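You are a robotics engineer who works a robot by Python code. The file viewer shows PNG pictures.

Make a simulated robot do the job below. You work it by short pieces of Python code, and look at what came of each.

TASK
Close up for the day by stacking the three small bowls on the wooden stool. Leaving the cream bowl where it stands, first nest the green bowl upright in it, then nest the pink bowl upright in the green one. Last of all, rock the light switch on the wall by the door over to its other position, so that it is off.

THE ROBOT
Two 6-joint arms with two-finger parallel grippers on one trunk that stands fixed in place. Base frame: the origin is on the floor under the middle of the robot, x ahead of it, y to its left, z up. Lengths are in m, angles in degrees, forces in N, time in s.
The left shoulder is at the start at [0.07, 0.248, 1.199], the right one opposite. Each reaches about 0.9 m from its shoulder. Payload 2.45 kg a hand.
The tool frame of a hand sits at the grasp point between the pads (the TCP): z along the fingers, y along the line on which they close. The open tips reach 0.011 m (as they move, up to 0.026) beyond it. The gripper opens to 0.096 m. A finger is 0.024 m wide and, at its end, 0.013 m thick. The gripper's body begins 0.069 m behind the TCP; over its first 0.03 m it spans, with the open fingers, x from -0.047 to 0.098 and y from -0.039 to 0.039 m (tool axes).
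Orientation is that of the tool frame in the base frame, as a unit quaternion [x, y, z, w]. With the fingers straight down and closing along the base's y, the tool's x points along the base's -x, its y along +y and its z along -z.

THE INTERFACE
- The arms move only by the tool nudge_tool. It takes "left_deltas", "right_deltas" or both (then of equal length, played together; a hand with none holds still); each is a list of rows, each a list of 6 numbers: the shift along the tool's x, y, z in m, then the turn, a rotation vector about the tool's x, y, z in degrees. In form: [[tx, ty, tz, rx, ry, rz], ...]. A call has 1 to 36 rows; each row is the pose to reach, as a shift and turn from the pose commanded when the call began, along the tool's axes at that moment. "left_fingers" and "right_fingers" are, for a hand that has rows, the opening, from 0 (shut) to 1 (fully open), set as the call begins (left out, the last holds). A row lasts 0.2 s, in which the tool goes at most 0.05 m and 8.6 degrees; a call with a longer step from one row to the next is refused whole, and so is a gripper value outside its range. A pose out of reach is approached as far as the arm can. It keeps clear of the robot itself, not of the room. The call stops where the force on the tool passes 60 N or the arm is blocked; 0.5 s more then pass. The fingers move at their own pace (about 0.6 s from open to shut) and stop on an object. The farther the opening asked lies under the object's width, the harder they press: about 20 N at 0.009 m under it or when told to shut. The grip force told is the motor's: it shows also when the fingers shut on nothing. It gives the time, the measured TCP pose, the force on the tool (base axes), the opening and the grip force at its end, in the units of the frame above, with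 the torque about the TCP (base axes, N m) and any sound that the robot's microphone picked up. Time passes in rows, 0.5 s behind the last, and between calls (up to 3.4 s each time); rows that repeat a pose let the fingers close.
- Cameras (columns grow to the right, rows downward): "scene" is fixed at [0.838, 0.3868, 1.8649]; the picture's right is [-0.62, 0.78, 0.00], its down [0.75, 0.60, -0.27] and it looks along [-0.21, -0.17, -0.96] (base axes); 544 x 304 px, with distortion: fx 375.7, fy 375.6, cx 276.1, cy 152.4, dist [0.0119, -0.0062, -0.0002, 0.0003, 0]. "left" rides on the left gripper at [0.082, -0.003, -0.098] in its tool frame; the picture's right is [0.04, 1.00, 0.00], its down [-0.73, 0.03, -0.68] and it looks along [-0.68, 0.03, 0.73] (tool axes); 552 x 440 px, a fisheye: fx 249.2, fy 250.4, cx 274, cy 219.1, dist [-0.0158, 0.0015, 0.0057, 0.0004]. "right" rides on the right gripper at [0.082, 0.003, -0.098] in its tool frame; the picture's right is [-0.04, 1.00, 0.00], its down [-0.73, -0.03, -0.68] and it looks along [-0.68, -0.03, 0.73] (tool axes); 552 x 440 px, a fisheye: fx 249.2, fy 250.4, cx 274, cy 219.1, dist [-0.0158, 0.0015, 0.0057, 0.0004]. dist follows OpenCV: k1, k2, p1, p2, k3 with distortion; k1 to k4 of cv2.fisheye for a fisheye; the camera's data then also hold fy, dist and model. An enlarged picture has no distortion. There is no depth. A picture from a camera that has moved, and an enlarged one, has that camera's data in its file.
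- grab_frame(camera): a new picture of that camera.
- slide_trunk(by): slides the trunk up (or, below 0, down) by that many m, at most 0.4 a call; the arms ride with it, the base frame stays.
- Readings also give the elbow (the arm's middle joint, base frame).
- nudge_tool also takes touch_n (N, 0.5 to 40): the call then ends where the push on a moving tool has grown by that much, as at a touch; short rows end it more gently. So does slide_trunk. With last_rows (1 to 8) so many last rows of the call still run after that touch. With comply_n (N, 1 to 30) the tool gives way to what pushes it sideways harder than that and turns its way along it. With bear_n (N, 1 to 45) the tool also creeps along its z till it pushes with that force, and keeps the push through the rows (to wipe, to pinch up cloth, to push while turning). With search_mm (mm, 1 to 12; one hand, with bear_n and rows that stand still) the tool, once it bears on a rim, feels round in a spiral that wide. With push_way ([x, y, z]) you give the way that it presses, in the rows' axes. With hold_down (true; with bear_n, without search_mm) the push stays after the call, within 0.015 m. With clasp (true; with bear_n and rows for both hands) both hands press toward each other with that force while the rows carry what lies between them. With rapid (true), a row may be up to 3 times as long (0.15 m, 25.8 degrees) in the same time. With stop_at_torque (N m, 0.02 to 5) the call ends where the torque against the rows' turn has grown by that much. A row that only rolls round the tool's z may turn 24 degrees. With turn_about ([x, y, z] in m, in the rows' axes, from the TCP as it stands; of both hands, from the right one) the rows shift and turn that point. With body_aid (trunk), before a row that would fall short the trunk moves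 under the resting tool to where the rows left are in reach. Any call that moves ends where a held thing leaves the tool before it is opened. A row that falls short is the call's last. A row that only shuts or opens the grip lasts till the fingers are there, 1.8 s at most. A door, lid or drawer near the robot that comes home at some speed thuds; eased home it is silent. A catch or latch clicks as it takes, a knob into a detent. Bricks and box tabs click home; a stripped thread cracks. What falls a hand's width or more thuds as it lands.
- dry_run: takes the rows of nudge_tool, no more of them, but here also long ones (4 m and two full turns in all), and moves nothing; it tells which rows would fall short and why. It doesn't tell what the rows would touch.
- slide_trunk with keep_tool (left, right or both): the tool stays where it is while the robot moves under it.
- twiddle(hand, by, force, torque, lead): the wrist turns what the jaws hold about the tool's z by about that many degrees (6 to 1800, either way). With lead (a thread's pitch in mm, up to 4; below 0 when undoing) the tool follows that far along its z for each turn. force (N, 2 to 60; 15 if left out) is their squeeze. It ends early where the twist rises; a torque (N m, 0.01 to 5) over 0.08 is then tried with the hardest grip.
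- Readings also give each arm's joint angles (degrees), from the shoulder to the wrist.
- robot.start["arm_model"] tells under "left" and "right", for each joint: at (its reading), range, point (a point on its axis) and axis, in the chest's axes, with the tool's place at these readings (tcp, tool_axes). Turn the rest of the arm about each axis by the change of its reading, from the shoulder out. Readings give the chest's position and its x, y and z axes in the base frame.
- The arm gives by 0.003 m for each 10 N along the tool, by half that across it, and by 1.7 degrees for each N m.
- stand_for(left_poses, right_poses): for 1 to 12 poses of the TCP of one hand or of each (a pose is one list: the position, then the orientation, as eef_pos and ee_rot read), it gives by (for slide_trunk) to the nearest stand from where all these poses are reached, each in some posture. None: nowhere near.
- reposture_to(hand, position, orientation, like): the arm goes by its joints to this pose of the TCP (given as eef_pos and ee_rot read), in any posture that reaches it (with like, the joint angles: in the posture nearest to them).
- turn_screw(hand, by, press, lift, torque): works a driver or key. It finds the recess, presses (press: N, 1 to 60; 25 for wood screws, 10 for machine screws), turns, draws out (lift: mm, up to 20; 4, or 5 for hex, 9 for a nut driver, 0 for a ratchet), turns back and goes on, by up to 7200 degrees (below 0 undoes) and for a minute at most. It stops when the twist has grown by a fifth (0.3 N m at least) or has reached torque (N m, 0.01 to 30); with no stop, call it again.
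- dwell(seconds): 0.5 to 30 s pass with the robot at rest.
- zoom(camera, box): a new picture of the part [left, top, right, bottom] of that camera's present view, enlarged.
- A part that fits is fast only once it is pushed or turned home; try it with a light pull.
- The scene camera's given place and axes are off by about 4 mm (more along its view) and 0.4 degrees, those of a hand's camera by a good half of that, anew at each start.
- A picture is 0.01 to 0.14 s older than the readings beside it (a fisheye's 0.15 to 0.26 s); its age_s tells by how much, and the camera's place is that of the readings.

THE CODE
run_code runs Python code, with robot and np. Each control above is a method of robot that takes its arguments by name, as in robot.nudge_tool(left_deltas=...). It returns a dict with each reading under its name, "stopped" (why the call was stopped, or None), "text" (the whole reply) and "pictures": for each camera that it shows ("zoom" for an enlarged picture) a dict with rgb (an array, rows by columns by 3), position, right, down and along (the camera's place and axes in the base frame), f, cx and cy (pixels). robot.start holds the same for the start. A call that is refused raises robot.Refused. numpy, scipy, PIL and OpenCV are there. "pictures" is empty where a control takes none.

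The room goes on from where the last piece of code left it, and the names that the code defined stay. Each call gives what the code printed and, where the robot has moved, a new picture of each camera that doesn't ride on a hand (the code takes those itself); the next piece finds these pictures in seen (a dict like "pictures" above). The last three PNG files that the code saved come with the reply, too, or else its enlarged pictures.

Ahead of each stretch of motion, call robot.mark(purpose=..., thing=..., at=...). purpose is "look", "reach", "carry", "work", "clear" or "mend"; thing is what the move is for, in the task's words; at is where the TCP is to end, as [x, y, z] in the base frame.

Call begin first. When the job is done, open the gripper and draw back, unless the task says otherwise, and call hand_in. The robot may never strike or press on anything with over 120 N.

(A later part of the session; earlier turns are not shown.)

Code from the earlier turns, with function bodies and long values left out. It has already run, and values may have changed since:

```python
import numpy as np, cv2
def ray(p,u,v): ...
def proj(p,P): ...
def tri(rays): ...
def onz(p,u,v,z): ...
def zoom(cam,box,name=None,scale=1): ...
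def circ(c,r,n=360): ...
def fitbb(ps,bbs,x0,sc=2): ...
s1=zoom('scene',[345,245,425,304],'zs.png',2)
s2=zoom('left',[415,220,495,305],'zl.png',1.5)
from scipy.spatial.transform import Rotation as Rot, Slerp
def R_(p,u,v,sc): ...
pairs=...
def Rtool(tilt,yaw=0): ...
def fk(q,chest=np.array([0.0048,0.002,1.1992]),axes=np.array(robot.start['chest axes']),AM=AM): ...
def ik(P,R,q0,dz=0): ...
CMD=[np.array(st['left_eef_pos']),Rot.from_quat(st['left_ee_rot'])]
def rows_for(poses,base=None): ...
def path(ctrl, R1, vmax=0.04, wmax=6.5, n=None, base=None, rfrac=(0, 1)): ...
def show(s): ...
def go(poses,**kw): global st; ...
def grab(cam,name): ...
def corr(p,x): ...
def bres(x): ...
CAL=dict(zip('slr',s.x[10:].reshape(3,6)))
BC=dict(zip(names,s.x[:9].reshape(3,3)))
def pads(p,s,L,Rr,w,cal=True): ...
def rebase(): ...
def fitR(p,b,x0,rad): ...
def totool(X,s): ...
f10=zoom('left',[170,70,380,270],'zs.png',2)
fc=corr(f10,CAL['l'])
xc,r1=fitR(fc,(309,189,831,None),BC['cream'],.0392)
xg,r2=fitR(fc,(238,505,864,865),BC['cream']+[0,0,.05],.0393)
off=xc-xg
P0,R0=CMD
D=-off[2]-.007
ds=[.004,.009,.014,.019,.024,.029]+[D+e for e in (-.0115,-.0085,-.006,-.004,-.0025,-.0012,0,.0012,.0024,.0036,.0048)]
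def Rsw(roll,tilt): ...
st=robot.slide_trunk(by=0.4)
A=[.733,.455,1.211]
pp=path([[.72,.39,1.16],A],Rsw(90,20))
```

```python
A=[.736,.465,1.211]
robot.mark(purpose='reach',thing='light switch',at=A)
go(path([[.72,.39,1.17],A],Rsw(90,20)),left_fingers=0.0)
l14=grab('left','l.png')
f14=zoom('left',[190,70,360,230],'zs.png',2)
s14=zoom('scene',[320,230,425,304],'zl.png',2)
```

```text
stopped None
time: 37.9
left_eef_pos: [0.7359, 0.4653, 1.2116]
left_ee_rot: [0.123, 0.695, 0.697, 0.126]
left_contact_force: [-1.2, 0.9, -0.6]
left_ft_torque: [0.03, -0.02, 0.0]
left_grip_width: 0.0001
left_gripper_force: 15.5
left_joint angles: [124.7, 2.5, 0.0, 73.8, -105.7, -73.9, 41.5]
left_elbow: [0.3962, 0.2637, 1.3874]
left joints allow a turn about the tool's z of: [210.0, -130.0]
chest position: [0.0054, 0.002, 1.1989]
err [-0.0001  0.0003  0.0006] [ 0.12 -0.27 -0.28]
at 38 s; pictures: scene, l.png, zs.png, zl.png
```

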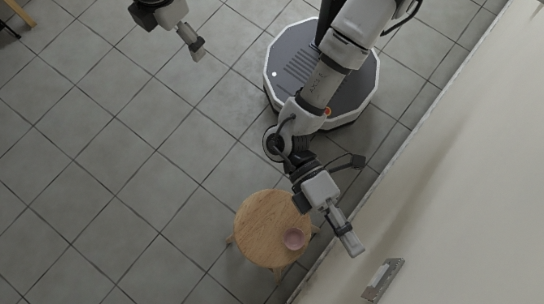

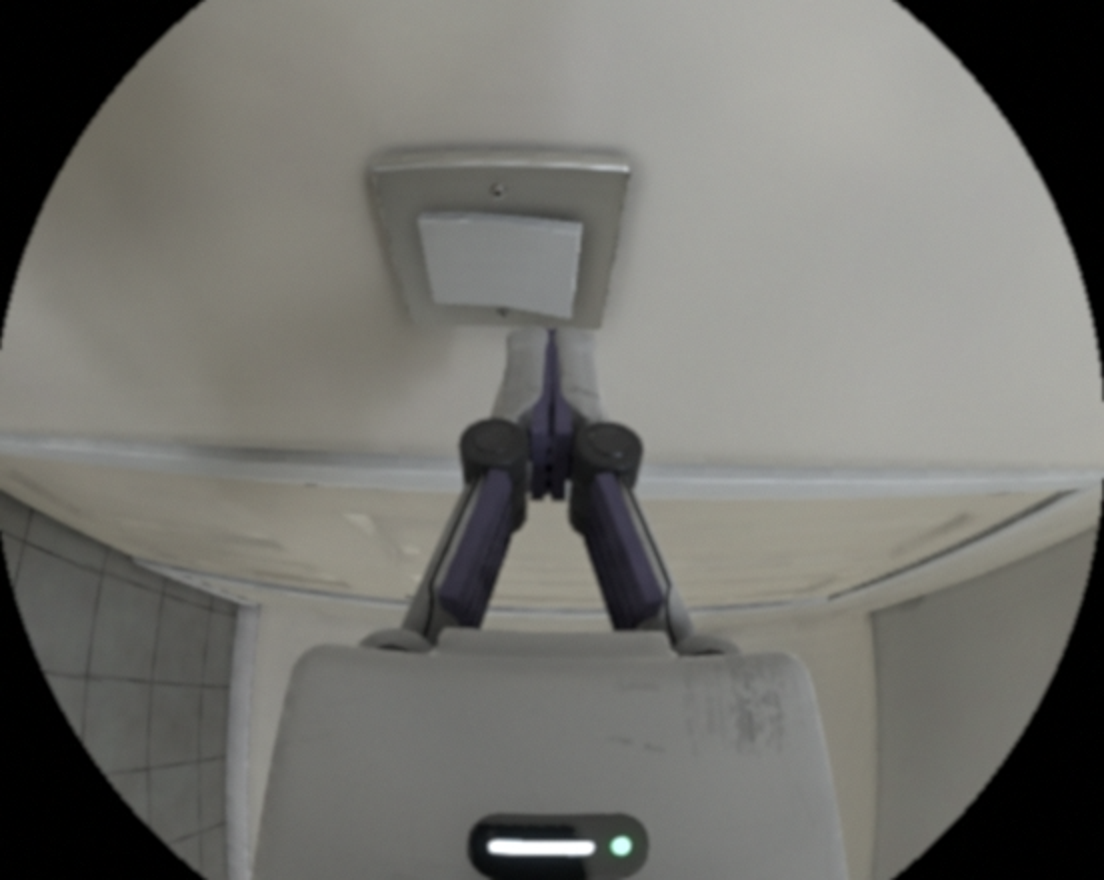

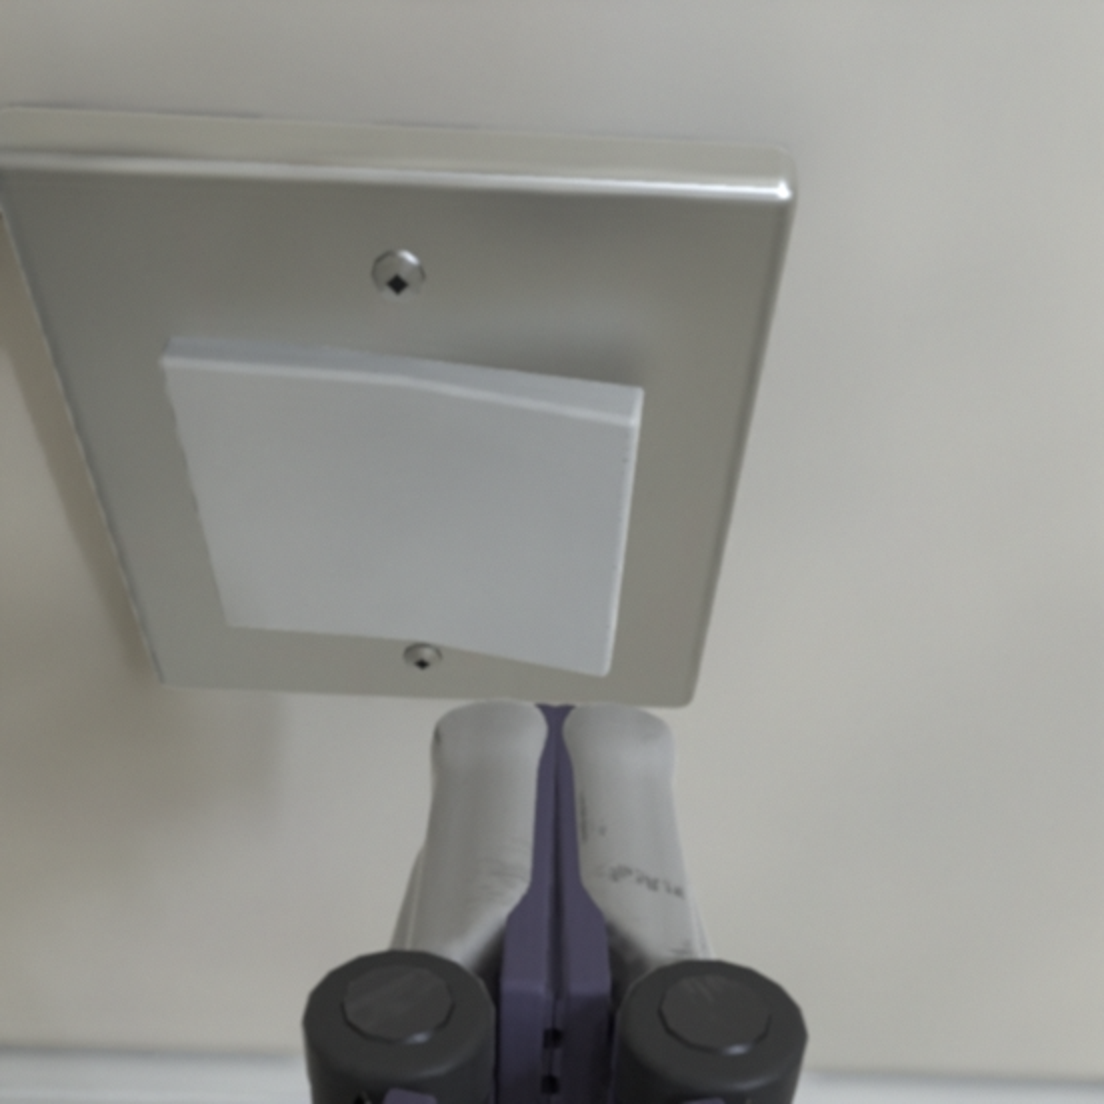

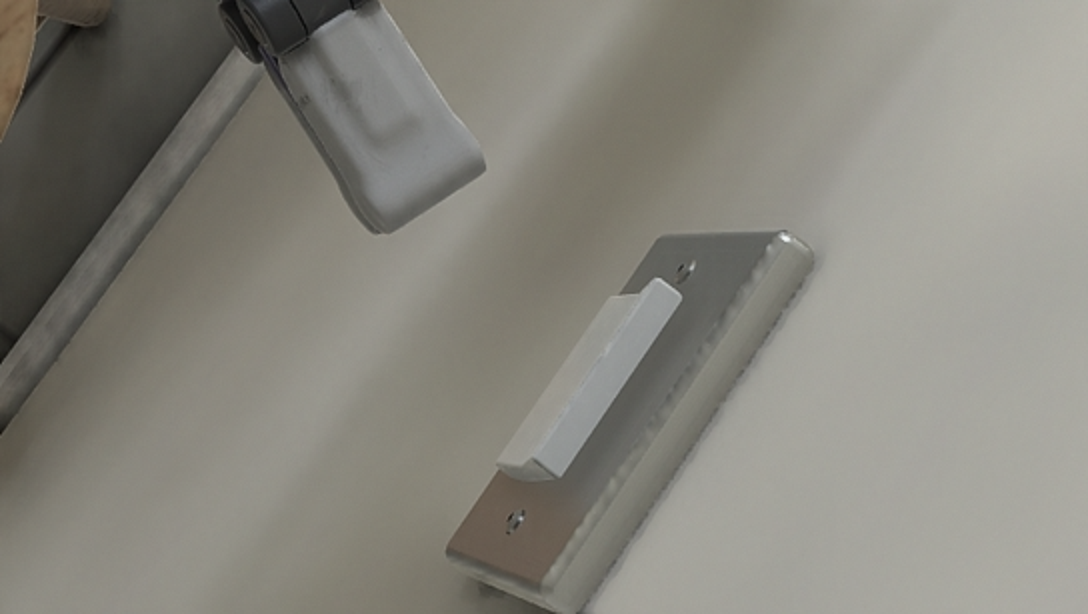

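```python
pp3={'screw near':(398,276),'screw far':(422,658),'rock top near front':(637,425),'rock top far front':(607,675),'rock bot near':(162,362),'rock bot far':(228,627)}
for k,c_ in pp3.items():
    a_,b_=pairs[k]
    X,e=tri([R_(corr(s1,CAL['s']),*a_,2),R_(corr(s2,CAL['l']),*b_,1.5)]+[R_(corr(f14,CAL['l']),*c_,2)]*4);print(k,X.round(4),np.round(e[:3],4))
print('tip edge',np.array(st['left_eef_pos'])+Rot.from_quat(st['left_ee_rot']).apply([.012,0,.026]))
print(tri([R_(corr(s14,CAL['s']),486,168,2),R_(corr(f14,CAL['l']),625,706,2)]))
```

```text
screw near [0.7169 0.5379 1.1949] [0.0009 0.0021 0.0007]
screw far [0.7781 0.5382 1.1949] [0.0005 0.0021 0.0005]
rock top near front [0.7264 0.5281 1.2216] [0.0007 0.0022 0.0007]
rock top far front [0.7687 0.5284 1.2217] [0.0006 0.0019 0.0005]
rock bot near [0.7265 0.5345 1.1681] [0.0008 0.0026 0.0008]
rock bot far [0.7692 0.5346 1.1682] [0.0008 0.0023 0.0007]
tip edge [0.73365734 0.49384765 1.21164768]
(array([0.72952764, 0.49038296, 1.22061313]), [6.0776000964600425e-05, 6.077600096469511e-05])
at 38 s; pictures: none, as the robot has not moved
```

```python
P0,R0=CMD
ds=[.004,.009,.014,.019,.024,.028,.0315,.034,.036,.0375,.039,.0405,.042,.0435]
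pp=[(P0+np.array([.012*min(1,d/.0315),d,0.0005*min(1,d/.03)]),R0) for d in ds]
robot.mark(purpose='work',thing='light switch',at=list(map(float,pp[-1][0])))
go(pp,touch_n=7)
f15=zoom('left',[170,110,350,250],'zs.png',2)
s15=zoom('scene',[320,230,425,304],'zl.png',2)
```

```text
stopped None
time: 41.1
left_eef_pos: [0.7475, 0.5063, 1.2124]
left_ee_rot: [0.123, 0.696, 0.697, 0.126]
left_contact_force: [-0.1, -3.6, -1.2]
left_ft_torque: [-0.07, -0.03, 0.03]
left_grip_width: 0.0001
left_gripper_force: 15.1
left_joint angles: [122.8, 7.2, 0.0, 69.0, -109.4, -71.3, 39.1]
left_elbow: [0.4009, 0.2925, 1.3755]
left joints allow a turn about the tool's z of: [210.0, -130.0]
chest position: [0.006, 0.0015, 1.1989]
heard: click
err [-0.0005 -0.0022  0.0009] [ 0.04 -0.25 -0.27]
at 41 s; pictures: scene, zs.png, zl.png
```

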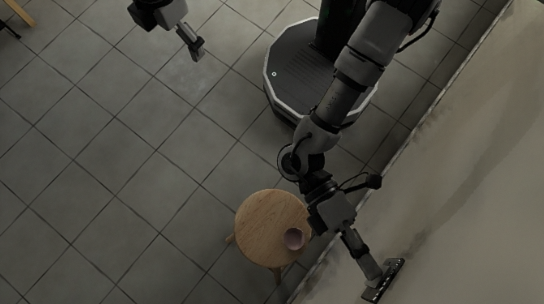

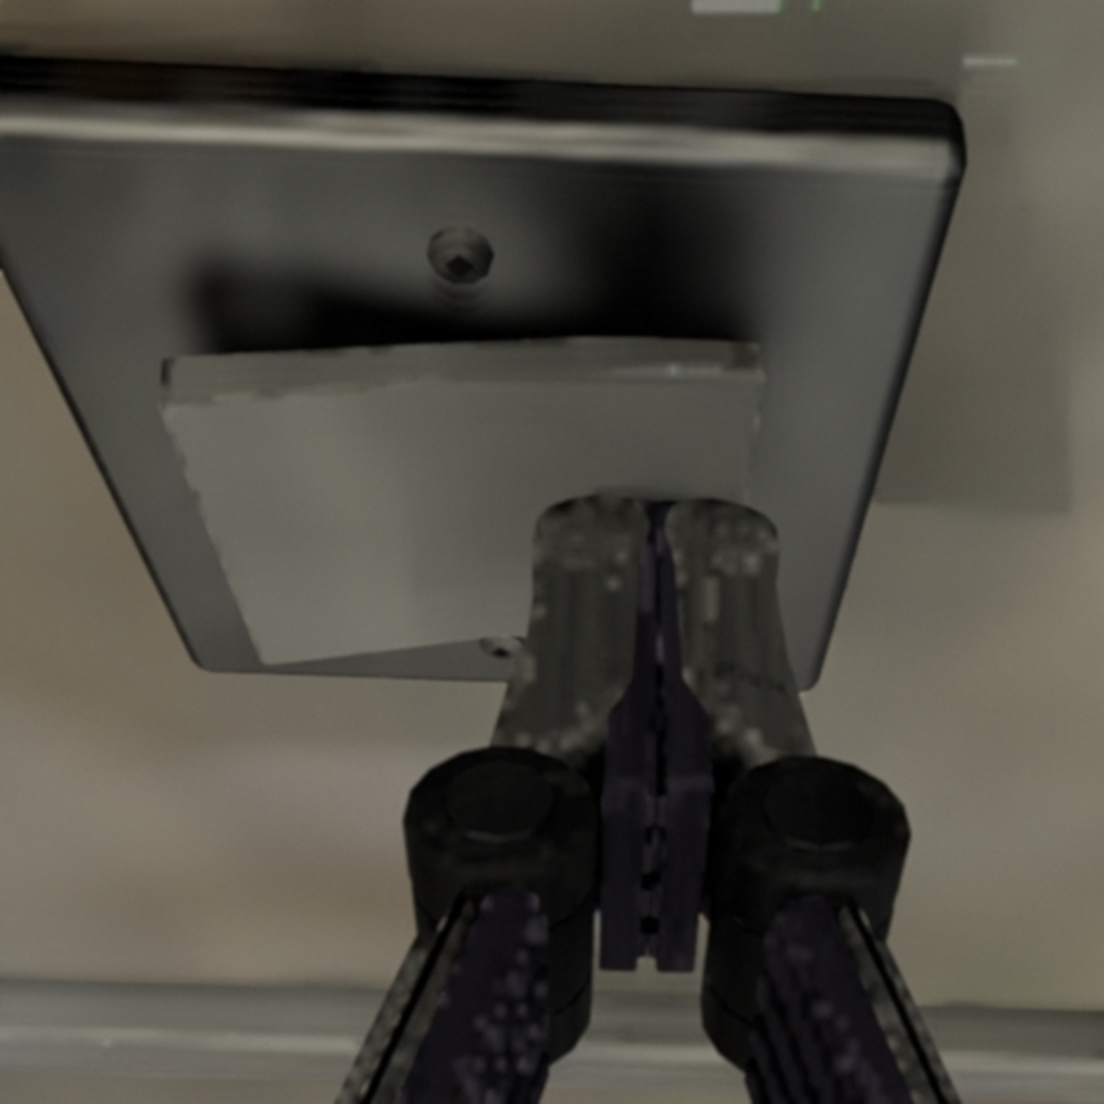

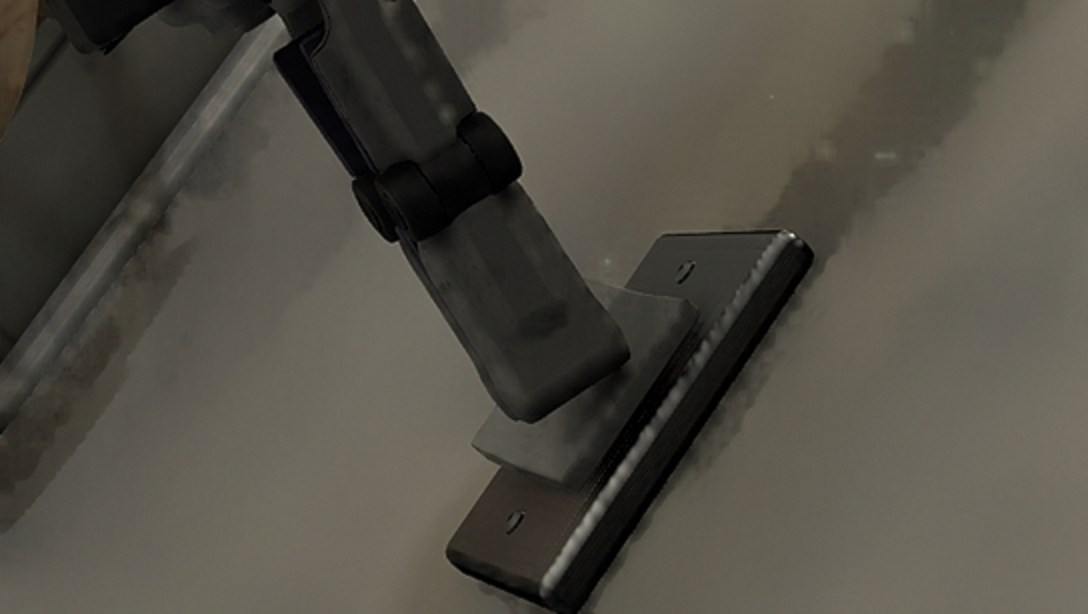

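```python
E=[.70,.39,1.211]
robot.mark(purpose='clear',thing='light switch',at=E)
go(path([[.735,.47,1.211]],CMD[1],n=2))
go(path([E],CMD[1],n=4),left_fingers=1.0)
f16=zoom('left',[190,40,340,170],'zs.png',1.5)
s16=zoom('scene',[345,245,425,304],'zl.png',1.5)
r16=zoom('right',[310,40,400,122],'zr.png',1.5)
```

```text
stopped None
time: 42.0
left_eef_pos: [0.7325, 0.4701, 1.2121]
left_ee_rot: [0.123, 0.696, 0.697, 0.126]
left_contact_force: [-0.5, -0.1, 0.2]
left_ft_torque: [0.01, 0.02, -0.01]
left_grip_width: 0.0001
left_gripper_force: 15.3
left_joint angles: [125.0, 3.2, 0.0, 74.3, -106.5, -73.7, 41.9]
left_elbow: [0.3937, 0.2682, 1.388]
left joints allow a turn about the tool's z of: [210.0, -130.0]
chest position: [0.0057, 0.0018, 1.199]
err [-0.0025  0.0001  0.0011] [ 0.04 -0.25 -0.27]
stopped None
time: 43.2
left_eef_pos: [0.6992, 0.3921, 1.2131]
left_ee_rot: [0.125, 0.697, 0.695, 0.125]
left_contact_force: [0.6, 0.2, 0.7]
left_ft_torque: [-0.02, 0.02, 0.0]
left_grip_width: 0.0958
left_gripper_force: 0.0
left_joint angles: [129.4, -6.7, 0.0, 84.1, -97.9, -76.5, 46.6]
left_elbow: [0.3772, 0.2049, 1.4119]
left joints allow a turn about the tool's z of: [210.0, -120.0]
chest position: [0.0055, 0.0014, 1.199]
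err [-0.0008  0.0021  0.0021] [-0.16  0.03 -0.36]
at 43 s; pictures: scene, zs.png, zl.png, zr.png
```

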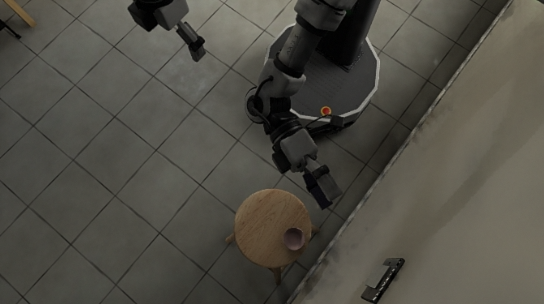

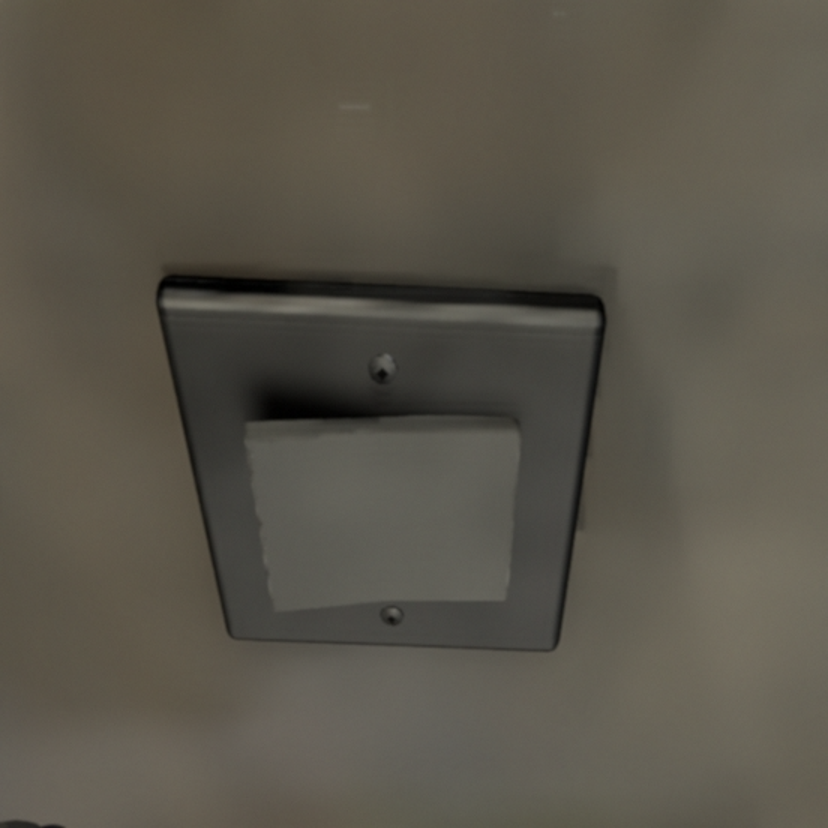

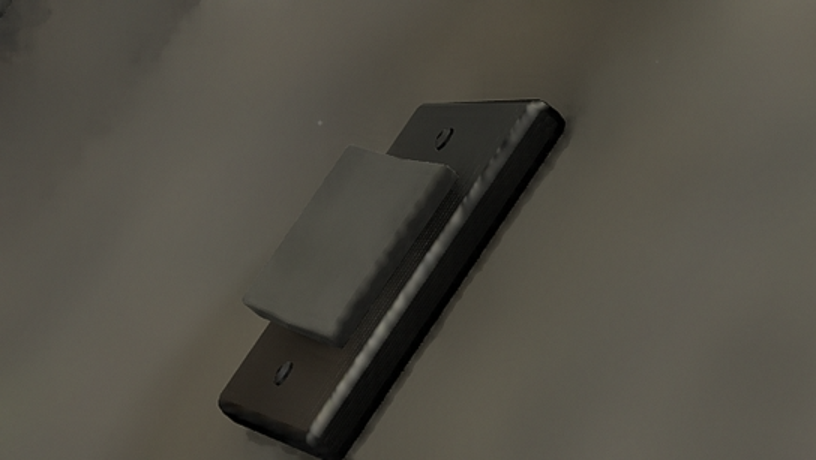

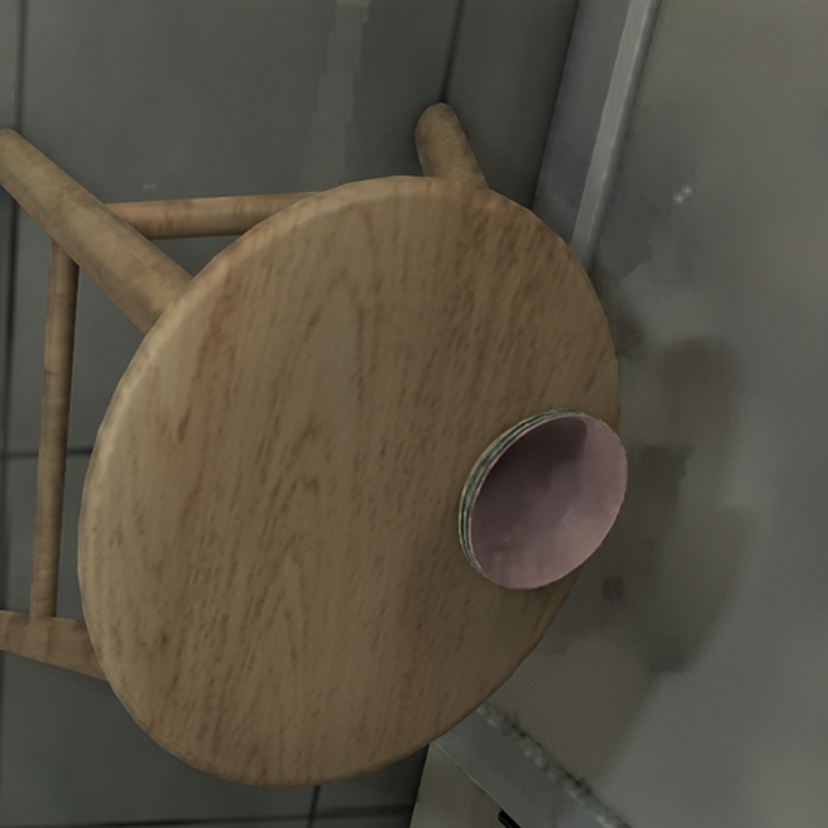

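Request:
hand_in()

```text
Handed in.
```

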